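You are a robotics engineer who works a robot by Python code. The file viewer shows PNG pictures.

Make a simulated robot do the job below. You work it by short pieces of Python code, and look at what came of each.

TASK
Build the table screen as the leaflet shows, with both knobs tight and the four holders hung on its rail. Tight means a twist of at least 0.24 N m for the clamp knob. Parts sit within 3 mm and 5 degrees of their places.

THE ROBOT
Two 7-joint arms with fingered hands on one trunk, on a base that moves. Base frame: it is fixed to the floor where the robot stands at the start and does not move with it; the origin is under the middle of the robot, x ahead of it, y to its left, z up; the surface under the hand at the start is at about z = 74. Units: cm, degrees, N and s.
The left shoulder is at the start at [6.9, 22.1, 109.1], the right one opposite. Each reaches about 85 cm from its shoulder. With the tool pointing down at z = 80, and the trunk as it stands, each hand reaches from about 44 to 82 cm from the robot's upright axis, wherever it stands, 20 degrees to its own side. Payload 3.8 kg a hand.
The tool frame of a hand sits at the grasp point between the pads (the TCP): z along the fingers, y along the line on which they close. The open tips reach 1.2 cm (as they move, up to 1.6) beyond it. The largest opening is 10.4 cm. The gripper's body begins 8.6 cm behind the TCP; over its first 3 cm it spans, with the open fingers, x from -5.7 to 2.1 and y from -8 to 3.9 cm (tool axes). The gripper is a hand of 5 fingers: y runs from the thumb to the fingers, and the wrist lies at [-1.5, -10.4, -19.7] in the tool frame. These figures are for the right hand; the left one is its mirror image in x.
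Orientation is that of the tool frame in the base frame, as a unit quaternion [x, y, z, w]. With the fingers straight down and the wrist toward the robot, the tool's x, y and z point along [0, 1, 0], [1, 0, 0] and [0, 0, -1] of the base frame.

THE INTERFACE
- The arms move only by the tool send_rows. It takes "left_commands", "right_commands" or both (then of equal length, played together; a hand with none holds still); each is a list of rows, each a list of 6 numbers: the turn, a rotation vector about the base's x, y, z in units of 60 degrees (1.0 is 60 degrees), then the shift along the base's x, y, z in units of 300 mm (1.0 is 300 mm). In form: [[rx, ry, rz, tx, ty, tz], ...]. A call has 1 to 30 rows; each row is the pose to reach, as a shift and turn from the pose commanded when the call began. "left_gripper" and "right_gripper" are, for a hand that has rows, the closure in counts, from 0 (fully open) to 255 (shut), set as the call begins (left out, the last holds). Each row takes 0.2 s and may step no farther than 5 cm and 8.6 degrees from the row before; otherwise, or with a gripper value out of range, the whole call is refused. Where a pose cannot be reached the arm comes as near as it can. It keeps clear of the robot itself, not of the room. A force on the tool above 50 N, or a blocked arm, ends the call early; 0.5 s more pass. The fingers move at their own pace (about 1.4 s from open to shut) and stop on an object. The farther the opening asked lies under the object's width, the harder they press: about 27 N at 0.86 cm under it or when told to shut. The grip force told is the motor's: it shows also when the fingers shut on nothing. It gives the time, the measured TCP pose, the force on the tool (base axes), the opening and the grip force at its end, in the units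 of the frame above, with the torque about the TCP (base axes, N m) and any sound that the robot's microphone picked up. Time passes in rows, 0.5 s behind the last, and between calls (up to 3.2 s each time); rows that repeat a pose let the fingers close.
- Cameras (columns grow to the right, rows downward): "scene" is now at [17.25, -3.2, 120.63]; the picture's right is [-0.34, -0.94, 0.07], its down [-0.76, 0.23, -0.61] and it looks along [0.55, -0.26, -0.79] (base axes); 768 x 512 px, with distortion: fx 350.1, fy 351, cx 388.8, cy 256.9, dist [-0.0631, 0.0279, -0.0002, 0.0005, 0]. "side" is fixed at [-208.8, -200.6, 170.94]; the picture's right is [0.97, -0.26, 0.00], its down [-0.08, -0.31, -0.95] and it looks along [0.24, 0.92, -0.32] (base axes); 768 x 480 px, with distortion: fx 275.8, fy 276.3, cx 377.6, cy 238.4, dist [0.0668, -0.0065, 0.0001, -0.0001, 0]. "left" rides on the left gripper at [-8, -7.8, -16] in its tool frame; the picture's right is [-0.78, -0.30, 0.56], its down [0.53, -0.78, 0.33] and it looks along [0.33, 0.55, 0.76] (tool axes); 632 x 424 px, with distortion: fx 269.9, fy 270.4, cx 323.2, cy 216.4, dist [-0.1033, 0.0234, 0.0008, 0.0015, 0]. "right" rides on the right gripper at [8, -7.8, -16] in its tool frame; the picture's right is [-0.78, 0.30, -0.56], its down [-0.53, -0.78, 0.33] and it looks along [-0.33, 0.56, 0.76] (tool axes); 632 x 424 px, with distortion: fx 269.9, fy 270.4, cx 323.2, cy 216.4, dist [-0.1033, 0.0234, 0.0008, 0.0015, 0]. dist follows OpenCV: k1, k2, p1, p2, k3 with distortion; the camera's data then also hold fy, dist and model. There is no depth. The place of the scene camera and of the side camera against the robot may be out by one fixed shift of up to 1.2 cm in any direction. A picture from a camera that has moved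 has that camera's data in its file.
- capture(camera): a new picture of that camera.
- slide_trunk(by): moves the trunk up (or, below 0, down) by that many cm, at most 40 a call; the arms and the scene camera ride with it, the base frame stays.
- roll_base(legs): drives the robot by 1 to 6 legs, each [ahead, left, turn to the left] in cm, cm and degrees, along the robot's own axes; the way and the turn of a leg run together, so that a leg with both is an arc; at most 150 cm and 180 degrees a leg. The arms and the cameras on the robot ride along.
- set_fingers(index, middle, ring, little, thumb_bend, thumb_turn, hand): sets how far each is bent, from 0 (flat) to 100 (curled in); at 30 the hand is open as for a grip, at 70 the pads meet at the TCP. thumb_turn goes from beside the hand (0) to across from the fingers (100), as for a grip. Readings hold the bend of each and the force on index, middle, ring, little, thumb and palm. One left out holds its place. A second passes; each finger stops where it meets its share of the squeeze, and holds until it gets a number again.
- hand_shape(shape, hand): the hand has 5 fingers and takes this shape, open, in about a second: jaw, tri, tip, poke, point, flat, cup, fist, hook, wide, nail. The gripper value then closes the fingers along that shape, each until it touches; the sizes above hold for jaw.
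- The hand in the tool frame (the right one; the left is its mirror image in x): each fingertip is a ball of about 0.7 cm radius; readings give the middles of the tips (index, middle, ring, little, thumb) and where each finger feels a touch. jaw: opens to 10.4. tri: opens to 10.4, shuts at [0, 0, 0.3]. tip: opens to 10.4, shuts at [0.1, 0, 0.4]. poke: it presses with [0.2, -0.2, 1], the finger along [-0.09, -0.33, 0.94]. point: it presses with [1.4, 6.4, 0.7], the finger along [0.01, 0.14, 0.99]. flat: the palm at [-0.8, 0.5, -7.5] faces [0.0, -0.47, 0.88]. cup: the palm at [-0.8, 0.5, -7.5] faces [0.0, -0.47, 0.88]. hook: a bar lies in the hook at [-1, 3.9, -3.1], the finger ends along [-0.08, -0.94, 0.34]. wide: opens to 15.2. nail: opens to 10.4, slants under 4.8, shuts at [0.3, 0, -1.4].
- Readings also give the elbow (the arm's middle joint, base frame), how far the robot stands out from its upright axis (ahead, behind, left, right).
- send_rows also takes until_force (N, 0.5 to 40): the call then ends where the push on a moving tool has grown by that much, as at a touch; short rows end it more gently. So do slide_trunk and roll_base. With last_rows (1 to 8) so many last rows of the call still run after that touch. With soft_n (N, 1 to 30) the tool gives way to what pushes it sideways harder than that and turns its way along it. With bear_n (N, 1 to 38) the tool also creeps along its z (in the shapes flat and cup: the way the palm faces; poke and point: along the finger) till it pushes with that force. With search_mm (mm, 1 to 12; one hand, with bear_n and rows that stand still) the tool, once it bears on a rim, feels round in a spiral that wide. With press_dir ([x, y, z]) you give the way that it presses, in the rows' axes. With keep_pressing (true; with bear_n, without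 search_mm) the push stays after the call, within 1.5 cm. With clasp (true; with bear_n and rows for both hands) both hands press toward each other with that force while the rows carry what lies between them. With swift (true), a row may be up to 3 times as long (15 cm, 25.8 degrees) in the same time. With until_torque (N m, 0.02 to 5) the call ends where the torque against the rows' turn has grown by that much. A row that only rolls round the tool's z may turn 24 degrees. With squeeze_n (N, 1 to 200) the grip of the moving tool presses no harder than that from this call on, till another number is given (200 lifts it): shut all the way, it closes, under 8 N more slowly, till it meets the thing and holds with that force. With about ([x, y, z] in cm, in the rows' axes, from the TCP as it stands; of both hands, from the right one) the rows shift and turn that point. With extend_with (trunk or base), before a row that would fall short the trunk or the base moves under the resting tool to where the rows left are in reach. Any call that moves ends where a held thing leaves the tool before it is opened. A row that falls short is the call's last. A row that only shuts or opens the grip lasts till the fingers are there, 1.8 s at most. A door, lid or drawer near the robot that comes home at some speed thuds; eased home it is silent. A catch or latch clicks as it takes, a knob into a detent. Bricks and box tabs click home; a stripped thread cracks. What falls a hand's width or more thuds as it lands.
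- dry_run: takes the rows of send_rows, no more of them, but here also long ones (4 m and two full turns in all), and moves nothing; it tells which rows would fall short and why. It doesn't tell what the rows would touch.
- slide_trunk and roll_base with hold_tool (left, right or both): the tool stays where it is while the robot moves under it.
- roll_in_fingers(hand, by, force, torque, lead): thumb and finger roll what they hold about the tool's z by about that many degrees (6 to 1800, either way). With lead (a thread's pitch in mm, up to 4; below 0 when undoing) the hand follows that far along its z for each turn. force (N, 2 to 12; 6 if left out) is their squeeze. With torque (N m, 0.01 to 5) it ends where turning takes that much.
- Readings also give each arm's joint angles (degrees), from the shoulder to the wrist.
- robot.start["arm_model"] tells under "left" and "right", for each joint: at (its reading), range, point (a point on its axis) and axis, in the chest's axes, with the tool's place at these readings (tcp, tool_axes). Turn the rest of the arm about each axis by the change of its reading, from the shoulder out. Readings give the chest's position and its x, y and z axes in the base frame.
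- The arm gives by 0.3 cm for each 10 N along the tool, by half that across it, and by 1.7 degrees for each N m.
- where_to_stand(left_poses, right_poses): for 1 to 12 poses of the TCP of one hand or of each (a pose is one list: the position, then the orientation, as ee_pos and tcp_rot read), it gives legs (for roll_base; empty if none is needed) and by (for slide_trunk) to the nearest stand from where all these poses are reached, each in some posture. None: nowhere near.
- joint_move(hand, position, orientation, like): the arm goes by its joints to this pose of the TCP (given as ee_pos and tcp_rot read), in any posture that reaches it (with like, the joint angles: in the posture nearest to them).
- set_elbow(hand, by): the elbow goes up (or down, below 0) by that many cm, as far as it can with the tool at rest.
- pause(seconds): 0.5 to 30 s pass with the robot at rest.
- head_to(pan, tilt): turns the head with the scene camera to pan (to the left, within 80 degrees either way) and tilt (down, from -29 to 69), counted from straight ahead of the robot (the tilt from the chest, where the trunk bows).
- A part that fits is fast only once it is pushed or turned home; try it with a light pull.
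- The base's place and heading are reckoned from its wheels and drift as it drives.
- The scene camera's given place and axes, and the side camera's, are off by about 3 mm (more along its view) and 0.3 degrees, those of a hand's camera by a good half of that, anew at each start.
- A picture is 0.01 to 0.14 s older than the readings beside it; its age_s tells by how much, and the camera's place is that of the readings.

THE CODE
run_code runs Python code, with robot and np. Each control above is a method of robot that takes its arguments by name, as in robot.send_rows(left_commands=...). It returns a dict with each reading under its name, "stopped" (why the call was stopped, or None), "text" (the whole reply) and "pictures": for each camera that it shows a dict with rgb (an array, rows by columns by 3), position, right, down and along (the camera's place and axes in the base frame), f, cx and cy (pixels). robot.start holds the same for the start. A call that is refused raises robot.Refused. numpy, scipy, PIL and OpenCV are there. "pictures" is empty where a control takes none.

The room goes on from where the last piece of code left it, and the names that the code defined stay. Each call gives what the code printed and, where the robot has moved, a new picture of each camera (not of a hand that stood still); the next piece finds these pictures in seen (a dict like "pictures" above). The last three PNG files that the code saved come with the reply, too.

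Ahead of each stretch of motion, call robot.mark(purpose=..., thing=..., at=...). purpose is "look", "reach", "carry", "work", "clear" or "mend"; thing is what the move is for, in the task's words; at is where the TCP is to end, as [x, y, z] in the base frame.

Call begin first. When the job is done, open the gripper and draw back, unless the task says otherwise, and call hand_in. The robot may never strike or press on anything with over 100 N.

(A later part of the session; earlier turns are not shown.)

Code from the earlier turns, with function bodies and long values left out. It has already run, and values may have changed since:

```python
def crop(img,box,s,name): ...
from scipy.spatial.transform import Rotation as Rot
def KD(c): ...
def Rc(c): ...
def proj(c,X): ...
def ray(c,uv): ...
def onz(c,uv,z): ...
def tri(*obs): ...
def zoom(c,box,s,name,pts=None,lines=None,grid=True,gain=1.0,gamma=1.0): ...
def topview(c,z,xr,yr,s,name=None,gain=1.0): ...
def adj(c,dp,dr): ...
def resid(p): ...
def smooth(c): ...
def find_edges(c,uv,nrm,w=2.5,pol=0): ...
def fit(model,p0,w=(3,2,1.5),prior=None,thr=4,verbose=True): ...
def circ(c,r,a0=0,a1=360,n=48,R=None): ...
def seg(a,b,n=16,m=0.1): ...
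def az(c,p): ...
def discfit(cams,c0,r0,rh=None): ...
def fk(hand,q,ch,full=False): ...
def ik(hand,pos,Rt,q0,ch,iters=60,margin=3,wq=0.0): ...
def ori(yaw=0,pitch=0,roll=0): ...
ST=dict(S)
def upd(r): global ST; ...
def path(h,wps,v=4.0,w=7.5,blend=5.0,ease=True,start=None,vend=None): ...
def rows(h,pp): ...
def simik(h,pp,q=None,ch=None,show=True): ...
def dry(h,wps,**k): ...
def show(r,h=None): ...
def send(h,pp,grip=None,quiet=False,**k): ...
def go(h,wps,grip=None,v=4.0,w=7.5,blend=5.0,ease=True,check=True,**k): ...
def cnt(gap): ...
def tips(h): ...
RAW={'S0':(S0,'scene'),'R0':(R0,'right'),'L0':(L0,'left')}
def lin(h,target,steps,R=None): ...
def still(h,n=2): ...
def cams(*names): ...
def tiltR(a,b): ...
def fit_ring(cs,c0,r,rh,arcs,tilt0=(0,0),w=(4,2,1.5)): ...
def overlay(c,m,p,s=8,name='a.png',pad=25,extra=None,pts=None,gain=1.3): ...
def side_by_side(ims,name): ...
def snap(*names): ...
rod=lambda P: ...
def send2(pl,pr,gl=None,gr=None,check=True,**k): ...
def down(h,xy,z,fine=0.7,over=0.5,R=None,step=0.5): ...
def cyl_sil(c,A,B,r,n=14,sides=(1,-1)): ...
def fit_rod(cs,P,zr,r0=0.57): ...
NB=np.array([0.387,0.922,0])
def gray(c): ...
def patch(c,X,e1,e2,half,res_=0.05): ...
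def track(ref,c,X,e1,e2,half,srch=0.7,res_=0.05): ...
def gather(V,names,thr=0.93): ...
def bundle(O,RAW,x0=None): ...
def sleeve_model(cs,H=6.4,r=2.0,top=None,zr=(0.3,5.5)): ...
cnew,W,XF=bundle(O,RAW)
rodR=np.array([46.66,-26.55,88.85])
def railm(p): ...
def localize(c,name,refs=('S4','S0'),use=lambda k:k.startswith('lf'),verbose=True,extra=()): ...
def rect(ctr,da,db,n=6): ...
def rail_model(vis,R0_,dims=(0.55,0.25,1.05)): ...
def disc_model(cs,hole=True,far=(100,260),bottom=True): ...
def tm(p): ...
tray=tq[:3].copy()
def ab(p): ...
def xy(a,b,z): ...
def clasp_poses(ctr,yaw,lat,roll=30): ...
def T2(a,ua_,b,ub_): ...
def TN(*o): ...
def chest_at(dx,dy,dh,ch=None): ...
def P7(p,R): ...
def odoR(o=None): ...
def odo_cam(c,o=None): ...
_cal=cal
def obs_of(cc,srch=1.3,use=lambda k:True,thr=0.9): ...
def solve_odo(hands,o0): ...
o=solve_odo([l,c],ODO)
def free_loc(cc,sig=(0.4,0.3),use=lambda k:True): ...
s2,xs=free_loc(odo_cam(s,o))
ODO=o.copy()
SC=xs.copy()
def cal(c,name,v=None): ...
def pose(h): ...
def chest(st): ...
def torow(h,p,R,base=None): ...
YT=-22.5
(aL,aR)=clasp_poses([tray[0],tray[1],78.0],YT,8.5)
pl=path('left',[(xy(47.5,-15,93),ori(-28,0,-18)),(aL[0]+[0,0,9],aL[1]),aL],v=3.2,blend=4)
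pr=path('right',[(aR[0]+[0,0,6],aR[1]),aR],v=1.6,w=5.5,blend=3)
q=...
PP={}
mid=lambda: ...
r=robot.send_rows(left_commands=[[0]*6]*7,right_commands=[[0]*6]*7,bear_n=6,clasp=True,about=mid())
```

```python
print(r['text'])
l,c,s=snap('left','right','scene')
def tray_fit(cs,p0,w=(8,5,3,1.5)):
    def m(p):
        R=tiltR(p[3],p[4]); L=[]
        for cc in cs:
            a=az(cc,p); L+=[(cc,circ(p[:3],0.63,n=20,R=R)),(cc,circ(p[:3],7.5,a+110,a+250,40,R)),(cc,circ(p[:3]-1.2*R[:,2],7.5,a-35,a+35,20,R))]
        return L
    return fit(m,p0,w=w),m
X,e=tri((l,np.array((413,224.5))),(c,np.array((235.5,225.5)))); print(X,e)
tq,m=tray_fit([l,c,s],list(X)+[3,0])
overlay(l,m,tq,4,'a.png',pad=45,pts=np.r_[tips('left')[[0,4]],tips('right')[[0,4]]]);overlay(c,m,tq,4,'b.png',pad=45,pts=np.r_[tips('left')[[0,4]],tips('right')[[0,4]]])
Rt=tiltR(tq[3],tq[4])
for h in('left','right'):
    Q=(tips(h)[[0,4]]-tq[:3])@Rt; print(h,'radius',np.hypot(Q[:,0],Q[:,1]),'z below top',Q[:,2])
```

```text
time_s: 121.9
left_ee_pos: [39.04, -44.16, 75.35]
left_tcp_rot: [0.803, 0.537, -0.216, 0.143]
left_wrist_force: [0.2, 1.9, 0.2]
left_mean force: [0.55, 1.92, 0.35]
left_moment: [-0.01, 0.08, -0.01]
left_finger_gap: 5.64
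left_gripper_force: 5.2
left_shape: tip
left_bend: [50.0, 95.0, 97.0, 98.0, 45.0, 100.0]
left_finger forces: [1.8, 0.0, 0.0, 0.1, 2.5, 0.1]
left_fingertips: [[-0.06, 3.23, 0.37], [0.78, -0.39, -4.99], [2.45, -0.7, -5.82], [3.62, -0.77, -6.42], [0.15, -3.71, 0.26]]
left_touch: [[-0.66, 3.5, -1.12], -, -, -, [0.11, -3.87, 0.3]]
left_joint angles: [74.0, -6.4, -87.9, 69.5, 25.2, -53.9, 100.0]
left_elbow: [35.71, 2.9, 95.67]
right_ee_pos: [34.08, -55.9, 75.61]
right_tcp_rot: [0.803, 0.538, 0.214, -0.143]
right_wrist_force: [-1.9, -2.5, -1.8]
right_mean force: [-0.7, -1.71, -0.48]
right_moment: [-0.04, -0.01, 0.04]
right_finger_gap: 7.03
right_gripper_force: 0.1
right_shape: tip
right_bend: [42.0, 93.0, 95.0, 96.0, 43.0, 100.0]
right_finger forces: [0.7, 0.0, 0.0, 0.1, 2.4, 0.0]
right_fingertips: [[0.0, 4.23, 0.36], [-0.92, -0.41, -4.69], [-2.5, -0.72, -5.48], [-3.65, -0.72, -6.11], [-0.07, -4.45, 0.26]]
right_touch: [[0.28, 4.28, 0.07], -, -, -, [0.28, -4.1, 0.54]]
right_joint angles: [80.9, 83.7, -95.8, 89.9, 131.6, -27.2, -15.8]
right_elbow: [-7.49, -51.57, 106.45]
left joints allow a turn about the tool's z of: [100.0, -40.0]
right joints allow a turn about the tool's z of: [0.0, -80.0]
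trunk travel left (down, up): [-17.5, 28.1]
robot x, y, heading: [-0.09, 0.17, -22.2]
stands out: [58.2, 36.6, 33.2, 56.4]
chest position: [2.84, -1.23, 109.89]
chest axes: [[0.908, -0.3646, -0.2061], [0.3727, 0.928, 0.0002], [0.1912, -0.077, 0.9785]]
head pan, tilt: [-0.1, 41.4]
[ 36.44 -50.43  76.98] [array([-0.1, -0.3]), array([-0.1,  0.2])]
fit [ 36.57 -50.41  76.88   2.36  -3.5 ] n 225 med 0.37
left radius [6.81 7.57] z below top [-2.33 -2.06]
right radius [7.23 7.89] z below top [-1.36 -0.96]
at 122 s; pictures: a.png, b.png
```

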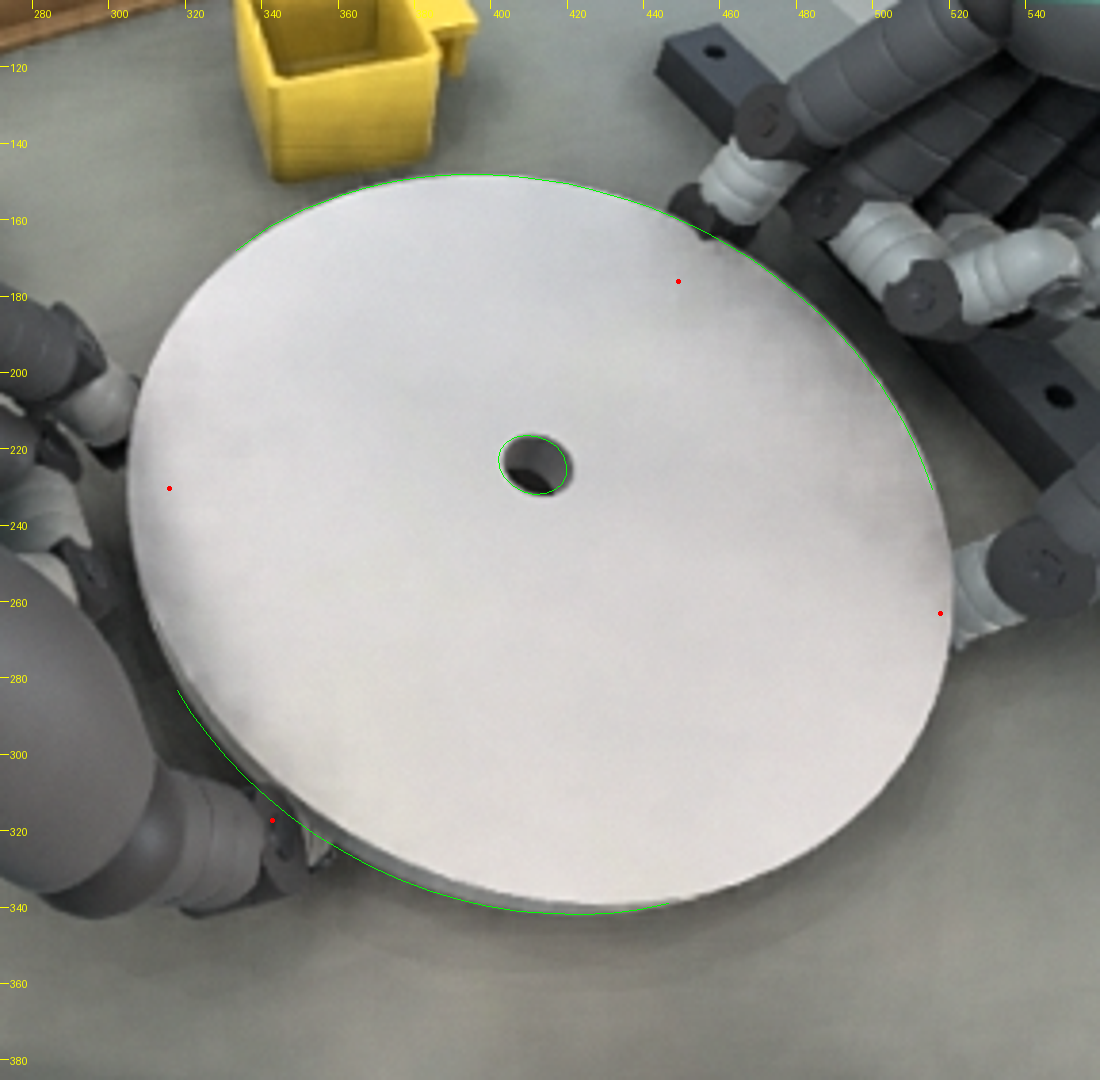

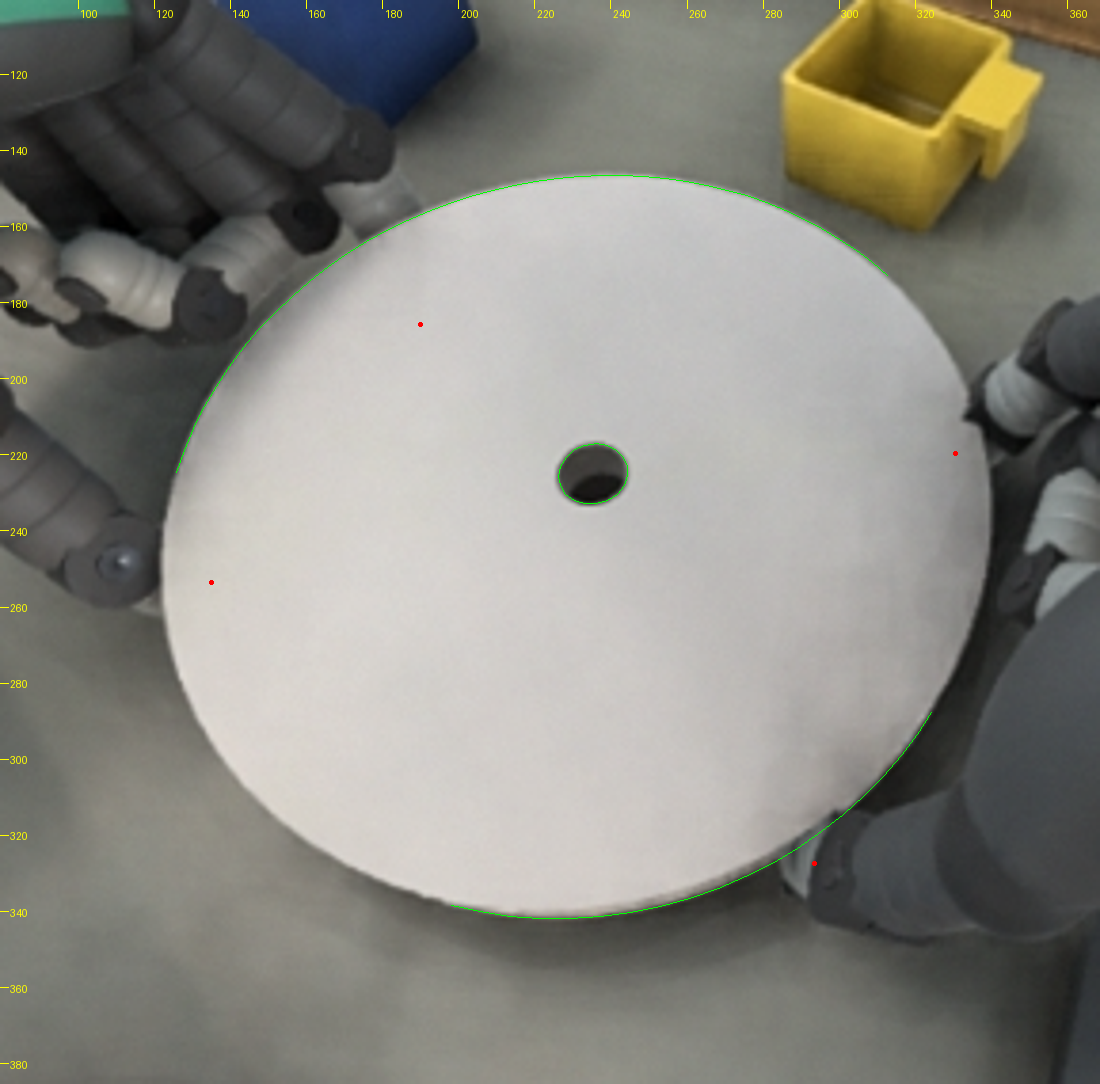

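```python
PP={}
for h,dz in(('left',2.8),('right',3.4)):
    p0,R0_=pose(h); PP[h]=[(p0+[0,0,dz*f],R0_) for f in(0.07,0.2,0.4,0.6,0.8,0.95,1)]
r=send2(PP['left'],PP['right'],check=False)
l,c,s=snap('left','right','scene')
for h,cc in(('left',l),('right',c)):
    q,m=tray_fit([cc],list(tq[:3]+[0,0,3.1])+[0,-3],w=(10,6,3,1.5)); Rt=tiltR(q[3],q[4])
    Q=(tips(h)[[0,4]]-q[:3])@Rt; print(h,'radius',np.hypot(Q[:,0],Q[:,1]),'z below top',Q[:,2])
```

```text
t 123.8 stopped: None
  left [ 38.86 -44.53  77.83] z [-0.19 -0.46 -0.87] y [ 0.92 -0.38  0.  ] F [0.8, 0.5, -1.1] M [-0.03, 0.01, -0.06] gap 4.74 grip 0.5 ff [0.6, 0.1, 0.0, 0.0, 1.4, 0.1]
   q [75.6, -5.8, -85.9, 72.4, 26.7, -57.0, 98.8] tips [[0.04, 2.86, 0.39], [0.79, -0.39, -4.86], [2.55, -0.67, -5.68], [3.68, -0.82, -6.25], [0.04, -3.45, 0.24]]
  right [ 33.83 -56.    78.85] z [ 0.19  0.46 -0.87] y [ 0.92 -0.38 -0.  ] F [-0.7, -1.1, -1.1] M [-0.01, 0.06, -0.01] gap 5.44 grip 1.2 ff [1.1, 0.0, 0.0, 0.1, 0.6, 0.0]
   q [83.6, 86.5, -93.6, 93.1, 125.7, -30.7, -8.8] tips [[-0.01, 3.23, 0.37], [-0.9, -0.43, -4.86], [-2.42, -0.69, -5.66], [-3.74, -0.66, -6.47], [-0.15, -3.73, 0.32]]
   left_touch : [[-0.94, 3.52, -2.66], None, None, None, [-0.5, -3.74, -1.41]]
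   right_touch : [[0.72, 3.39, -0.59], None, None, None, [0.45, -3.27, 0.5]]
   left joints allow a turn about the tool's z of : [100.0, -40.0]
   right joints allow a turn about the tool's z of : [0.0, -90.0]
  err L [ 0.01 -0.24 -0.32] R [-0.05  0.02 -0.16]
fit [ 36.6  -50.15  80.57   0.2  -11.25] n 76 med 0.32
left radius [6.01 7.02] z below top [-3.99 -2.75]
fit [ 36.84 -50.01  80.67  -4.56  -9.51] n 57 med 0.26
right radius [6.89 8.06] z below top [-2.68 -1.43]
at 124 s; pictures: scene, right, left, side
```

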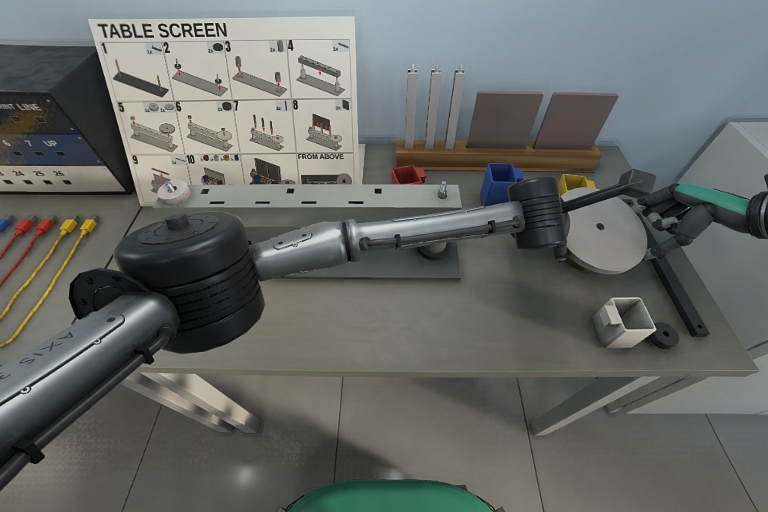

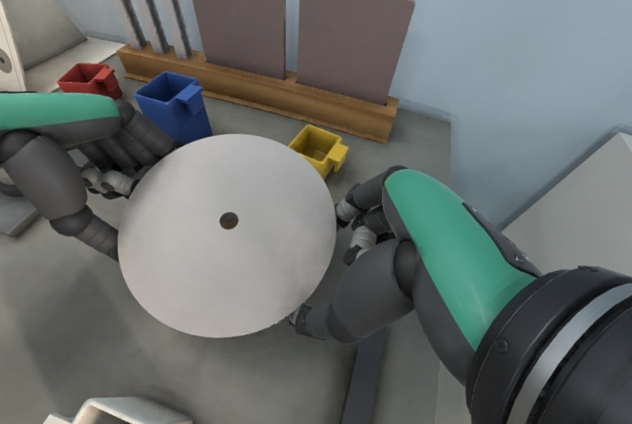

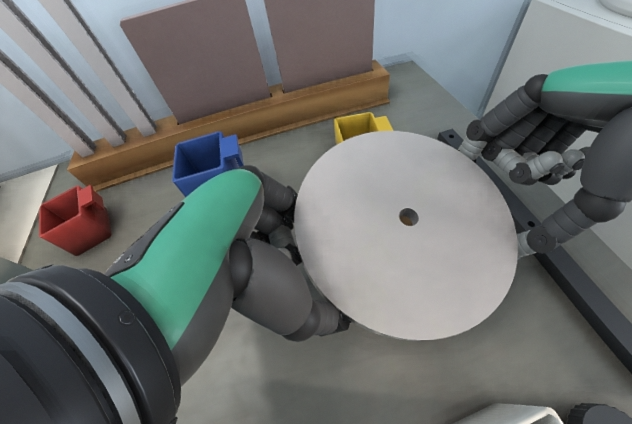

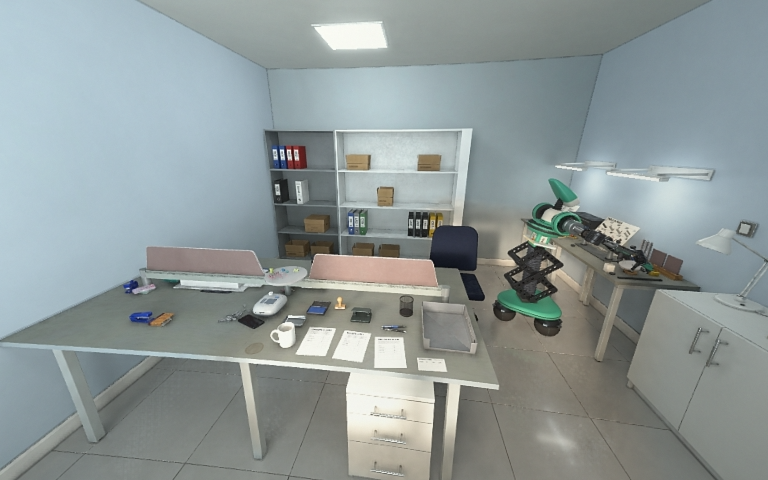

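```python
robot.mark(purpose='mend',thing='round tray tilted in the fingers',at=[38.9,-44.5,77.8])
print(ST['left_bend'],ST['right_bend'])
show(robot.set_fingers(index=42,thumb_bend=43,hand='left'))
show(robot.set_fingers(index=42,thumb_bend=43,hand='right'))
def tray_now(guess_tilt=(0,-5),names=('left','right')):
    cs=snap(*names); out=[]
    from scipy.ndimage import label,center_of_mass
    uv=[]
    for cc in cs:
        g=cc['rgb'].mean(-1); lab,n=label(g>np.percentile(g[150:330,120:520],75)*0.8); k=np.argmax(np.bincount(lab[180:320,150:500].ravel())[1:])+1
        from scipy.ndimage import binary_fill_holes
        M=lab==k; Hh=binary_fill_holes(M)&~M; lb,nn=label(Hh); sz=np.bincount(lb.ravel()); sz[0]=0; sz[sz>600]=0
        y,x=center_of_mass(lb==sz.argmax()); uv.append(np.array([x,y]))
    X,e=tri(*zip(cs,uv)); print('hole',X,e)
    for h,cc in zip(names,cs):
        q,m=tray_fit([cc],list(X)+list(guess_tilt),w=(10,6,3,1.5)); Rt=tiltR(q[3],q[4]); out.append(q)
        Q=(tips(h)[[0,4]]-q[:3])@Rt; print(h,'radius',np.hypot(Q[:,0],Q[:,1]),'z below top',Q[:,2])
    q,m=tray_fit(cs,np.mean(out,0),w=(3,2,1.5)); n=tiltR(q[3],q[4])[:,2]; print('normal ab',ab(n))
    return q,m,cs
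tq,m,cs=tray_now()
```

```text
[52.0, 94.0, 96.0, 97.0, 50.0, 100.0] [50.0, 94.0, 96.0, 97.0, 48.0, 100.0]
t 125.1 stopped: None
  left [ 38.84 -44.58  77.86] z [-0.19 -0.46 -0.87] y [ 0.92 -0.38  0.  ] F [0.2, 0.4, 0.1] M [0.0, 0.02, -0.04] gap 7.16 grip 0.0 ff [0.1, 0.0, 0.1, 0.0, 0.0, 0.1]
   q [75.6, -5.9, -85.9, 72.3, 26.8, -57.0, 98.7] tips [[0.0, 4.29, 0.39], [0.79, -0.39, -4.86], [2.55, -0.67, -5.68], [3.68, -0.82, -6.25], [0.18, -4.23, 0.29]]
  right [ 33.81 -55.97  78.87] z [ 0.19  0.46 -0.87] y [ 0.92 -0.38 -0.  ] F [-0.1, 0.1, -0.8] M [0.02, -0.02, -0.01] gap 6.96 grip 0.0 ff [0.0, 0.0, 0.0, 0.0, 0.1, 0.0]
   q [83.6, 86.5, -93.6, 93.2, 125.7, -30.6, -8.8] tips [[0.06, 4.21, 0.4], [-0.86, -0.34, -4.77], [-2.48, -0.7, -5.53], [-3.57, -0.87, -6.26], [-0.01, -4.2, 0.24]]
   left_mean force : [0.31, 0.59, -0.12]
   right_mean force : [-0.21, -0.31, -0.46]
t 126.2 stopped: None
  left [ 38.85 -44.57  77.85] z [-0.19 -0.46 -0.87] y [ 0.92 -0.38  0.  ] F [-0.5, 0.0, 0.6] M [0.0, 0.0, 0.01] gap 7.18 grip 0.1 ff [0.0, 0.0, 0.0, 0.0, 0.0, 0.0]
   q [75.6, -5.9, -85.9, 72.3, 26.8, -57.0, 98.7] tips [[-0.59, 4.21, 0.42], [0.79, -0.39, -4.86], [2.55, -0.67, -5.68], [3.68, -0.82, -6.25], [0.11, -4.23, 0.25]]
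  right [ 33.8  -55.99  78.87] z [ 0.19  0.46 -0.87] y [ 0.92 -0.38 -0.  ] F [-0.2, -0.1, 0.8] M [0.01, 0.03, 0.0] gap 7.14 grip 0.0 ff [0.0, 0.0, 0.0, 0.0, 0.0, 0.1]
   q [83.6, 86.6, -93.6, 93.2, 125.7, -30.6, -8.8] tips [[0.47, 4.36, 0.41], [-0.86, -0.34, -4.77], [-2.48, -0.7, -5.53], [-3.57, -0.87, -6.26], [0.05, -4.35, 0.23]]
   left_mean force : [0.32, 0.05, -0.06]
   right_mean force : [0.18, -0.01, -0.07]
hole [ 34.88 -52.62  76.45] [array([-0.8, -1.8]), array([-0.7,  1.9])]
fit [ 34.85 -52.97  75.88  -1.06  -0.3 ] n 75 med 0.44
left radius [9.75 9.97] z below top [1.98 1.88]
fit [ 35.11 -52.66  76.33  -0.01  -0.04] n 76 med 0.09
right radius [5.33 5.49] z below top [2.42 2.37]
fit [ 35.11 -52.71  76.4    0.79   0.91] n 113 med 0.3
normal ab [ 0.02 -0.01  1.  ]
at 126 s; pictures: scene, right, left, side
```

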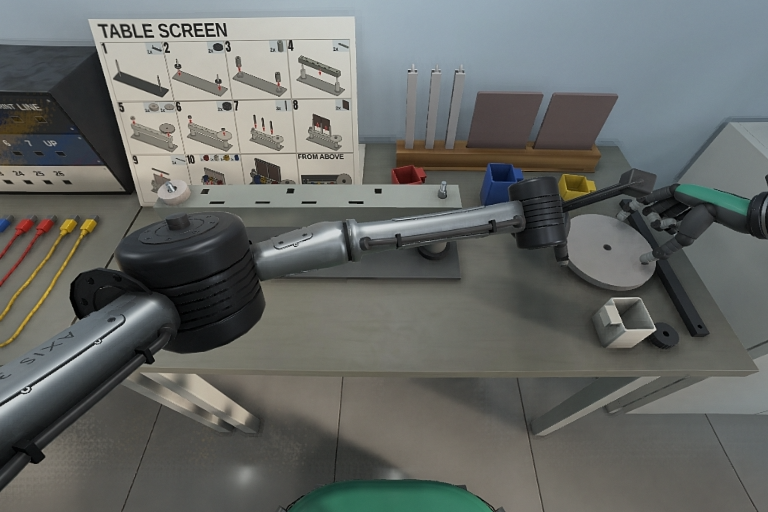

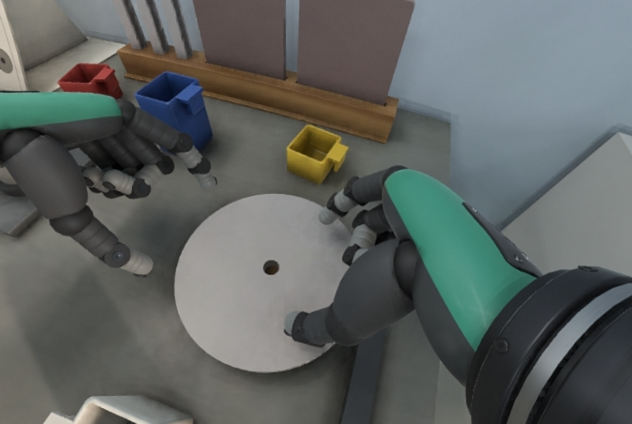

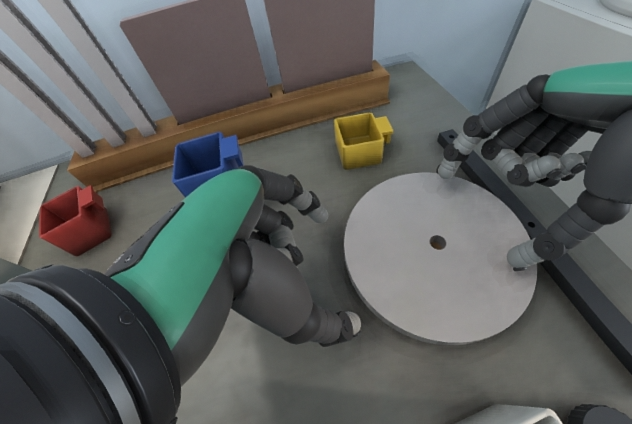

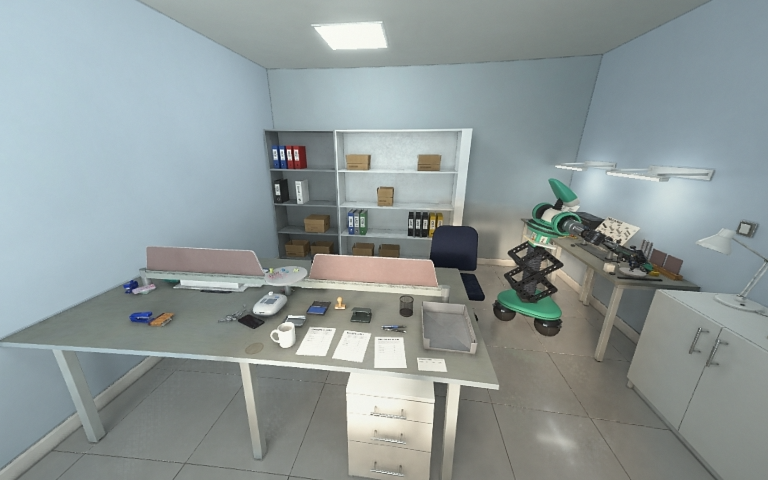

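```python
l,c=cs; s=snap('scene')[0]; W['L17'],W['R17'],W['S17']=l,c,s
def tm2(p):
    L=[]
    for cc,A in((l,[(60,230),(-30,20)]),(c,[(-10,200)]),(s,[(-20,50),(150,240)])):
        L.append((cc,circ(p[:3],0.63,n=20)))
    L+=[(l,circ(p[:3],7.5,-40,60,40)),(c,circ(p[:3],7.5,-20,90,40)),(s,circ(p[:3],7.5,-60,40,40))]
    return L
tq=fit(tm2,[35.1,-52.7,76.36]); tray=tq[:3].copy(); print(ab(tray))
def bar_model(vis,h=None):
    def m(p):  # centre top xyz, yaw(long axis), half width, half length, height
        R=Rot.from_euler('z',p[3],degrees=True).as_matrix(); T=lambda Q:p[:3]+np.array(Q)@R.T; L=[]; w_,l_,hh=p[4:7]
        for cc,fs in vis:
            for f in fs:
                if f[0]=='h': L.append((cc,T(circ([f[1]*12.5,0,0],0.3,n=14))))
                elif f[0]=='L': L.append((cc,T(seg([f[1],w_,0],[f[2],w_,0],14,0))))
                elif f[0]=='R': L.append((cc,T(seg([f[1],-w_,0],[f[2],-w_,0],14,0))))
                elif f[0]=='Lb': L.append((cc,T(seg([f[1],w_,-hh],[f[2],w_,-hh],14,0))))
                elif f[0]=='E': L.append((cc,T(seg([f[1]*l_,w_,0],[f[1]*l_,-w_,0],8,0.2))))
        return L
    return m
m=bar_model([(W['S0'],[('h',1),('h',0),('h',-1),('R',-12,12),('Lb',-12,12),('E',1),('E',-1)]),(W['R14'],[('h',1),('h',0),('R',0,12),('E',1)]),(W['L16'],[('h',1),('h',0),('R',-8,-3),('Lb',-8,-3),('E',1)]),(W['R16'],[('R',-6,-3)])])
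bq=fit(m,[30.6,-60.55,75.15,-21.8,0.9,13.5,1.2]); print(ab(bq[:3]),'near face b',ab(bq[:3])[1]+bq[4])
q2=fit(bar_model([(s,[('h',-1),('R',-12,-6),('Lb',-12,-6)]),(l,[('h',1),('h',0),('R',-8,-3),('Lb',-8,-3)])]),bq,prior=lambda q:list((q[[2,4,5,6]]-bq[[2,4,5,6]])*50))
side_by_side([overlay(W['S0'],m,bq,5,None,pad=10),zoom(l,(420,110,632,350),4,None,gain=1.3)],'a.png')
print(tips('left')[[0,4]],tips('right')[[0,4]])
```

```text
fit [ 35.15 -52.62  76.24] n 119 med 0.25
[ 52.77 -34.91  76.24]
fit [ 30.6  -60.46  75.17 -21.41   0.93  13.57   1.12] n 159 med 0.2
[ 51.61 -43.9   75.17] near face b -42.97117734266514
fit [ 30.64 -60.37  75.17 -20.89   0.93  13.57   1.12] n 64 med 0.2
[[ 42.46 -46.85  77.78]
 [ 34.93 -42.97  77.58]] [[ 38.06 -57.1   78.75]
 [ 29.84 -54.18  78.7 ]]
at 126 s; pictures: a.png
```

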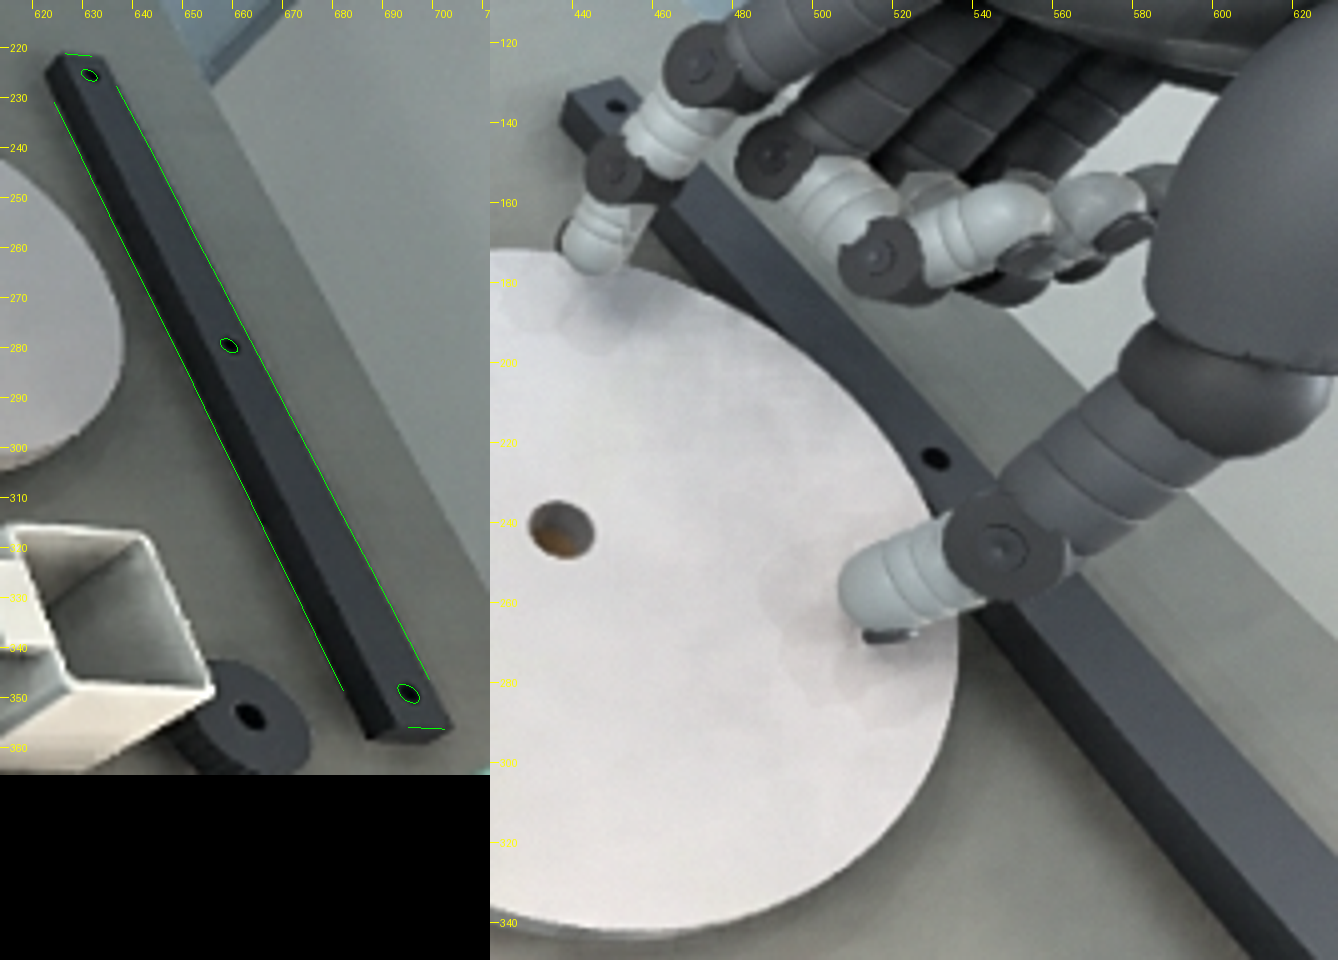

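```python
UA=np.array([np.cos(np.radians(YT)),np.sin(np.radians(YT)),0]);UB=np.array([-UA[1],UA[0],0])
def tip_pose(h,midpt):
    p0,R0_=pose(h); T=np.array(ST[h+'_fingertips'])[[0,4]]; d=R0_@(T[0]-T[1]); d/=np.linalg.norm(d)
    ax=np.cross(d,UA); R1=Rot.from_rotvec(ax/np.linalg.norm(ax)*np.arcsin(np.linalg.norm(ax))).as_matrix()@R0_
    return np.array(midpt)-R1@T.mean(0),R1
tc=np.array([35.12,-52.65,75.65])
eL=tip_pose('left',tc+7.45*UB); eR=tip_pose('right',tc-7.4*UB)
pl=path('left',[(eL[0]+[0,0,1.2]+0.3*UB,eL[1]),eL],v=0.7,w=2,blend=0.6)
pr=path('right',[(np.r_[eR[0][:2],78.3]-0.25*UB,eR[1]),eR],v=1.0,w=2,blend=0.8)
print(len(pl),len(pr)); r=send2(pl,pr,until_force=4)
for h in('left','right'): T=tips(h)[[0,4]]; print(h,T,np.hypot(*(T[:,:2]-tc[:2]).T))
```

```text
7 9
t 129.3 stopped: None
  left [ 37.95 -45.22  76.01] z [-0.17 -0.47 -0.87] y [ 0.95 -0.3  -0.03] F [0.3, -0.5, -0.8] M [0.03, -0.02, -0.02] gap 7.18 grip 0.1 ff [0.0, 0.0, 0.0, 0.0, 0.1, 0.1]
   q [73.1, -10.0, -86.2, 67.8, 23.1, -59.3, 103.9] tips [[-0.59, 4.21, 0.42], [0.79, -0.39, -4.86], [2.55, -0.67, -5.68], [3.68, -0.82, -6.25], [0.11, -4.23, 0.25]]
  right [ 32.18 -59.95  75.91] z [ 0.21  0.45 -0.86] y [ 0.9  -0.43 -0.  ] F [0.0, 0.9, 0.2] M [-0.03, 0.0, 0.0] gap 7.13 grip 0.0 ff [0.1, 0.1, 0.1, 0.0, 0.0, 0.0]
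   q [78.7, 85.0, -93.3, 85.1, 136.9, -29.8, -20.5] tips [[0.6, 4.22, 0.42], [-0.86, -0.34, -4.77], [-2.48, -0.7, -5.53], [-3.57, -0.87, -6.26], [0.05, -4.35, 0.23]]
   left joints allow a turn about the tool's z of : [110.0, -30.0]
   right joints allow a turn about the tool's z of : [0.0, -70.0]
  err L [-0.15  0.2   0.19] R [ 0.07 -0.12  0.11]
left [[ 41.74 -47.17  75.83]
 [ 33.9  -43.97  75.85]] [8.59 8.77]
right [[ 36.31 -61.1   75.84]
 [ 28.32 -57.94  75.75]] [8.54 8.62]
at 129 s; pictures: scene, right, left, side
```

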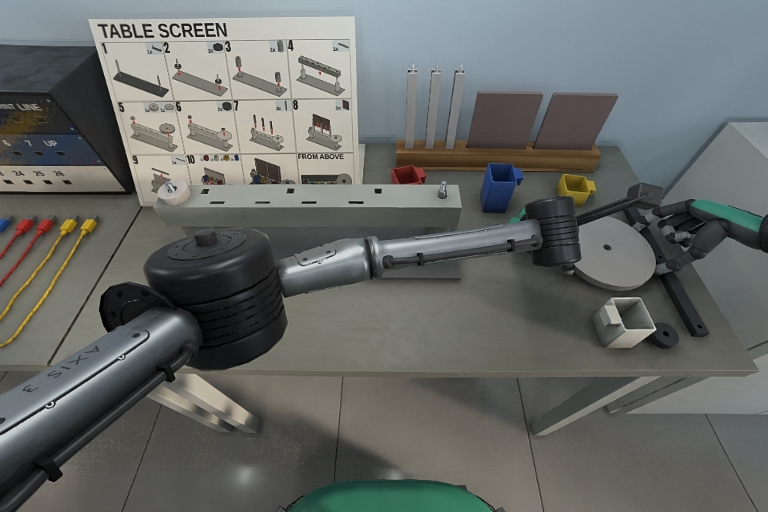

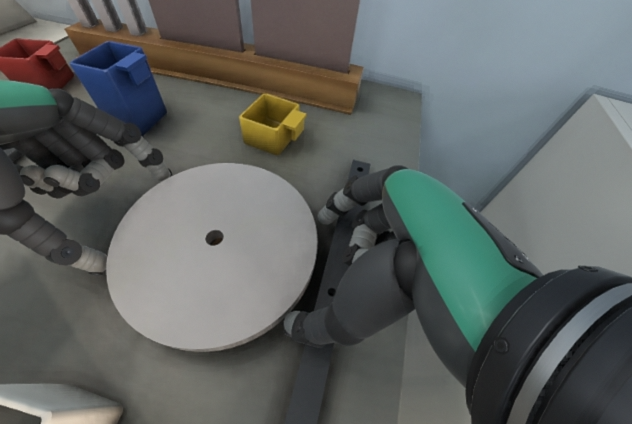

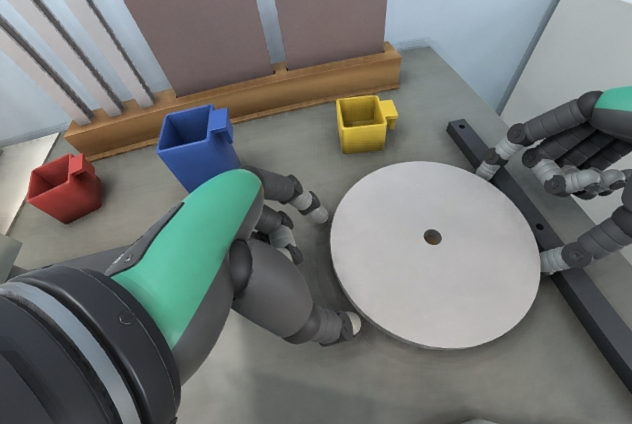

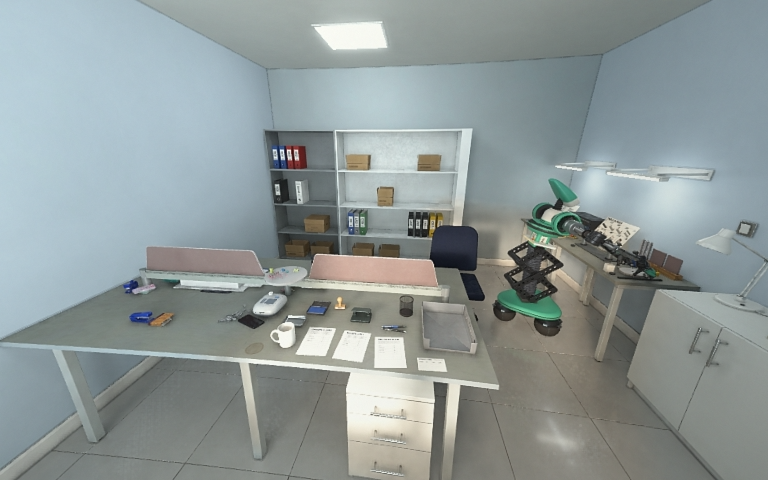

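```python
robot.mark(purpose='carry',thing='round tray onto the right rod',at=[float(v) for v in rodR*[1,1,0]-7*NB+[0,0,87.2]])
row=[0,0,0,0,0,-0.1/30]
r=robot.send_rows(left_commands=[row]*9,right_commands=[row]*9,bear_n=6,clasp=True,about=mid()); show(r)
for h in('left','right'): T=tips(h)[[0,4]]; print(h,T,np.hypot(*(T[:,:2]-tc[:2]).T))
tq,m,cs=tray_now((0,0))
```

```text
t 131.6 stopped: None
  left [ 37.68 -46.27  75.92] z [-0.17 -0.47 -0.87] y [ 0.95 -0.3  -0.03] F [1.4, 4.7, 0.4] M [0.01, -0.01, 0.18] gap 7.33 grip 2.5 ff [3.8, 0.1, 0.1, 0.1, 1.2, 0.0]
   q [72.9, -12.8, -86.0, 64.0, 22.8, -58.7, 103.6] tips [[-0.63, 4.48, 0.43], [0.79, -0.39, -4.86], [2.55, -0.67, -5.68], [3.68, -0.82, -6.25], [0.49, -4.34, 0.23]]
  right [ 32.67 -58.82  75.72] z [ 0.22  0.45 -0.87] y [ 0.9  -0.43 -0.  ] F [-2.6, -5.0, -0.1] M [-0.05, 0.02, -0.12] gap 7.3 grip 3.3 ff [3.7, 0.0, 0.1, 0.0, 1.5, 0.1]
   q [78.8, 85.1, -93.5, 87.5, 133.9, -27.9, -17.0] tips [[0.59, 4.37, 0.37], [-0.86, -0.34, -4.77], [-2.48, -0.7, -5.53], [-3.57, -0.87, -6.26], [-0.54, -4.3, 0.23]]
   left_mean force : [0.98, 2.43, 0.26]
   left_touch : [[-0.93, 4.22, 0.56], None, None, None, [-0.02, -4.06, 0.58]]
   right_mean force : [-1.15, -2.54, 0.17]
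   right_touch : [[1.06, 4.16, 0.56], None, None, None, [-0.11, -3.97, 0.62]]
   left joints allow a turn about the tool's z of : [100.0, -20.0]
   right joints allow a turn about the tool's z of : [0.0, -70.0]
left [[ 41.72 -48.33  75.74]
 [ 33.62 -44.67  75.59]] [7.89 8.12]
right [[ 36.9  -60.09  75.69]
 [ 28.64 -57.27  75.26]] [7.65 7.96]
hole [ 35.13 -52.55  76.32] [array([-0.2, -0.6]), array([-0.2,  0.6])]
fit [ 35.12 -52.54  76.31  -0.09  -0.  ] n 72 med 0.13
left radius [7.83 8.02] z below top [-0.56 -0.71]
fit [ 35.23 -52.55  76.25   0.04  -0.03] n 78 med 0.09
right radius [7.73 8.11] z below top [-0.56 -0.98]
fit [ 35.21 -52.56  76.3    0.02   0.48] n 150 med 0.24
normal ab [0.01 0.   1.  ]
at 132 s; pictures: scene, right, left, side
```

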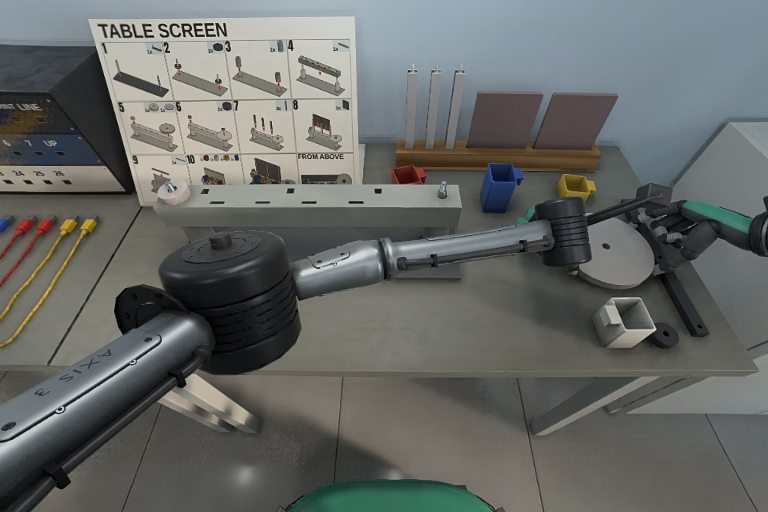

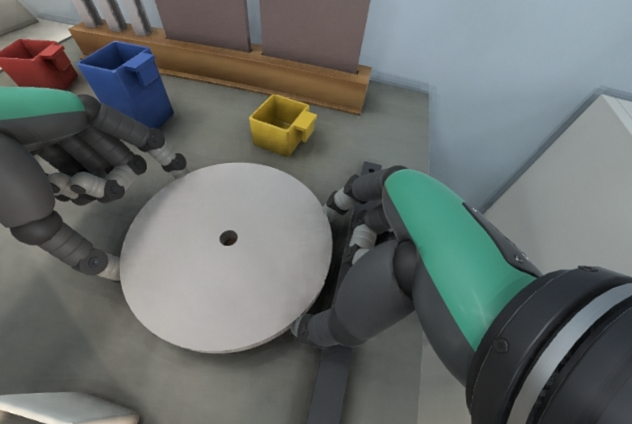

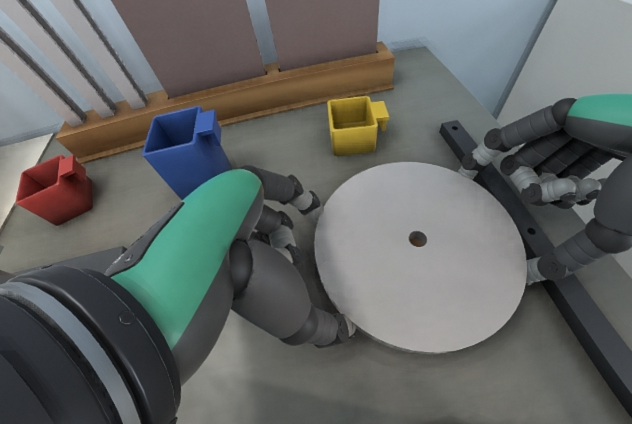

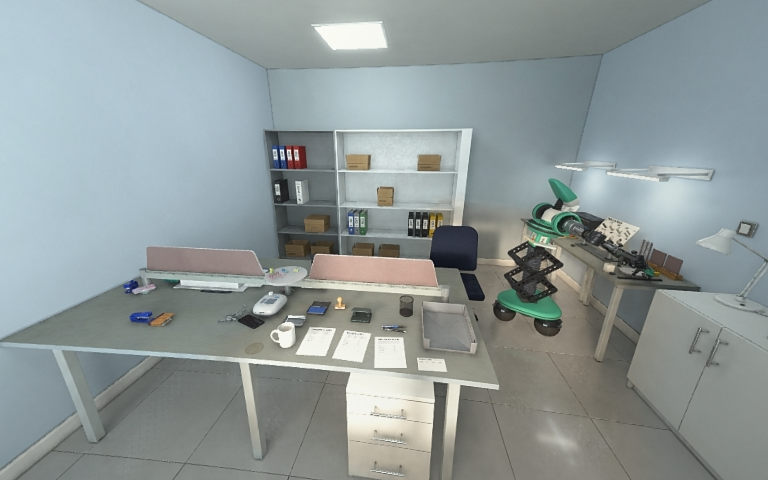

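```python
def clasp_rows(shifts,bear=7.5,**k):
    B=odoR().T; rr=[[0,0,0,*[float(v) for v in B@np.array(d)/30]] for d in shifts]
    r=robot.send_rows(left_commands=rr,right_commands=rr,bear_n=bear,clasp=True,about=mid(),**k); show(r); return r
r=clasp_rows([[0,0,z] for z in(0,0.15,0.5,1.0,1.6,2.2,2.7,3.0)])
tq,m,cs=tray_now((0,0))
```

```text
t 133.7 stopped: None
  left [ 37.62 -46.45  78.78] z [-0.17 -0.46 -0.87] y [ 0.96 -0.29 -0.03] F [2.3, 7.5, -0.4] M [0.02, -0.02, 0.16] gap 7.48 grip 4.4 ff [5.5, 0.1, 0.0, 0.0, 2.3, 0.1]
   q [74.8, -12.9, -83.6, 66.2, 24.3, -62.2, 102.1] tips [[-0.55, 4.66, 0.4], [0.79, -0.39, -4.86], [2.55, -0.67, -5.68], [3.68, -0.82, -6.25], [0.75, -4.28, 0.24]]
  right [ 32.81 -58.68  78.74] z [ 0.22  0.45 -0.87] y [ 0.9  -0.43 -0.  ] F [-3.2, -8.0, -1.7] M [-0.02, 0.0, -0.16] gap 7.21 grip 4.6 ff [6.3, 0.0, 0.1, 0.0, 2.7, 0.0]
   q [81.1, 87.9, -91.4, 90.9, 127.5, -30.5, -9.8] tips [[0.48, 4.54, 0.42], [-0.86, -0.34, -4.77], [-2.48, -0.7, -5.53], [-3.57, -0.87, -6.26], [-0.62, -4.06, 0.35]]
   left_touch : [[-0.92, 4.28, 0.69], None, None, None, [0.18, -3.99, 0.52]]
   right_touch : [[0.86, 4.2, 0.64], None, None, None, [-0.11, -3.87, 0.49]]
   left joints allow a turn about the tool's z of : [100.0, -20.0]
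   right joints allow a turn about the tool's z of : [0.0, -80.0]
hole [ 35.22 -52.64  79.2 ] [array([-0.3, -1.1]), array([-0.4,  1. ])]
fit [ 35.18 -52.64  79.14  -0.65  -0.58] n 74 med 0.13
left radius [7.89 8.12] z below top [-0.59 -0.72]
fit [ 35.35 -52.65  79.16  -0.81  -0.58] n 69 med 0.08
right radius [7.66 7.85] z below top [-0.67 -1.03]
fit [ 35.34 -52.65  79.17  -0.49   0.24] n 134 med 0.39
normal ab [0.   0.01 1.  ]
at 134 s; pictures: scene, right, left, side
```

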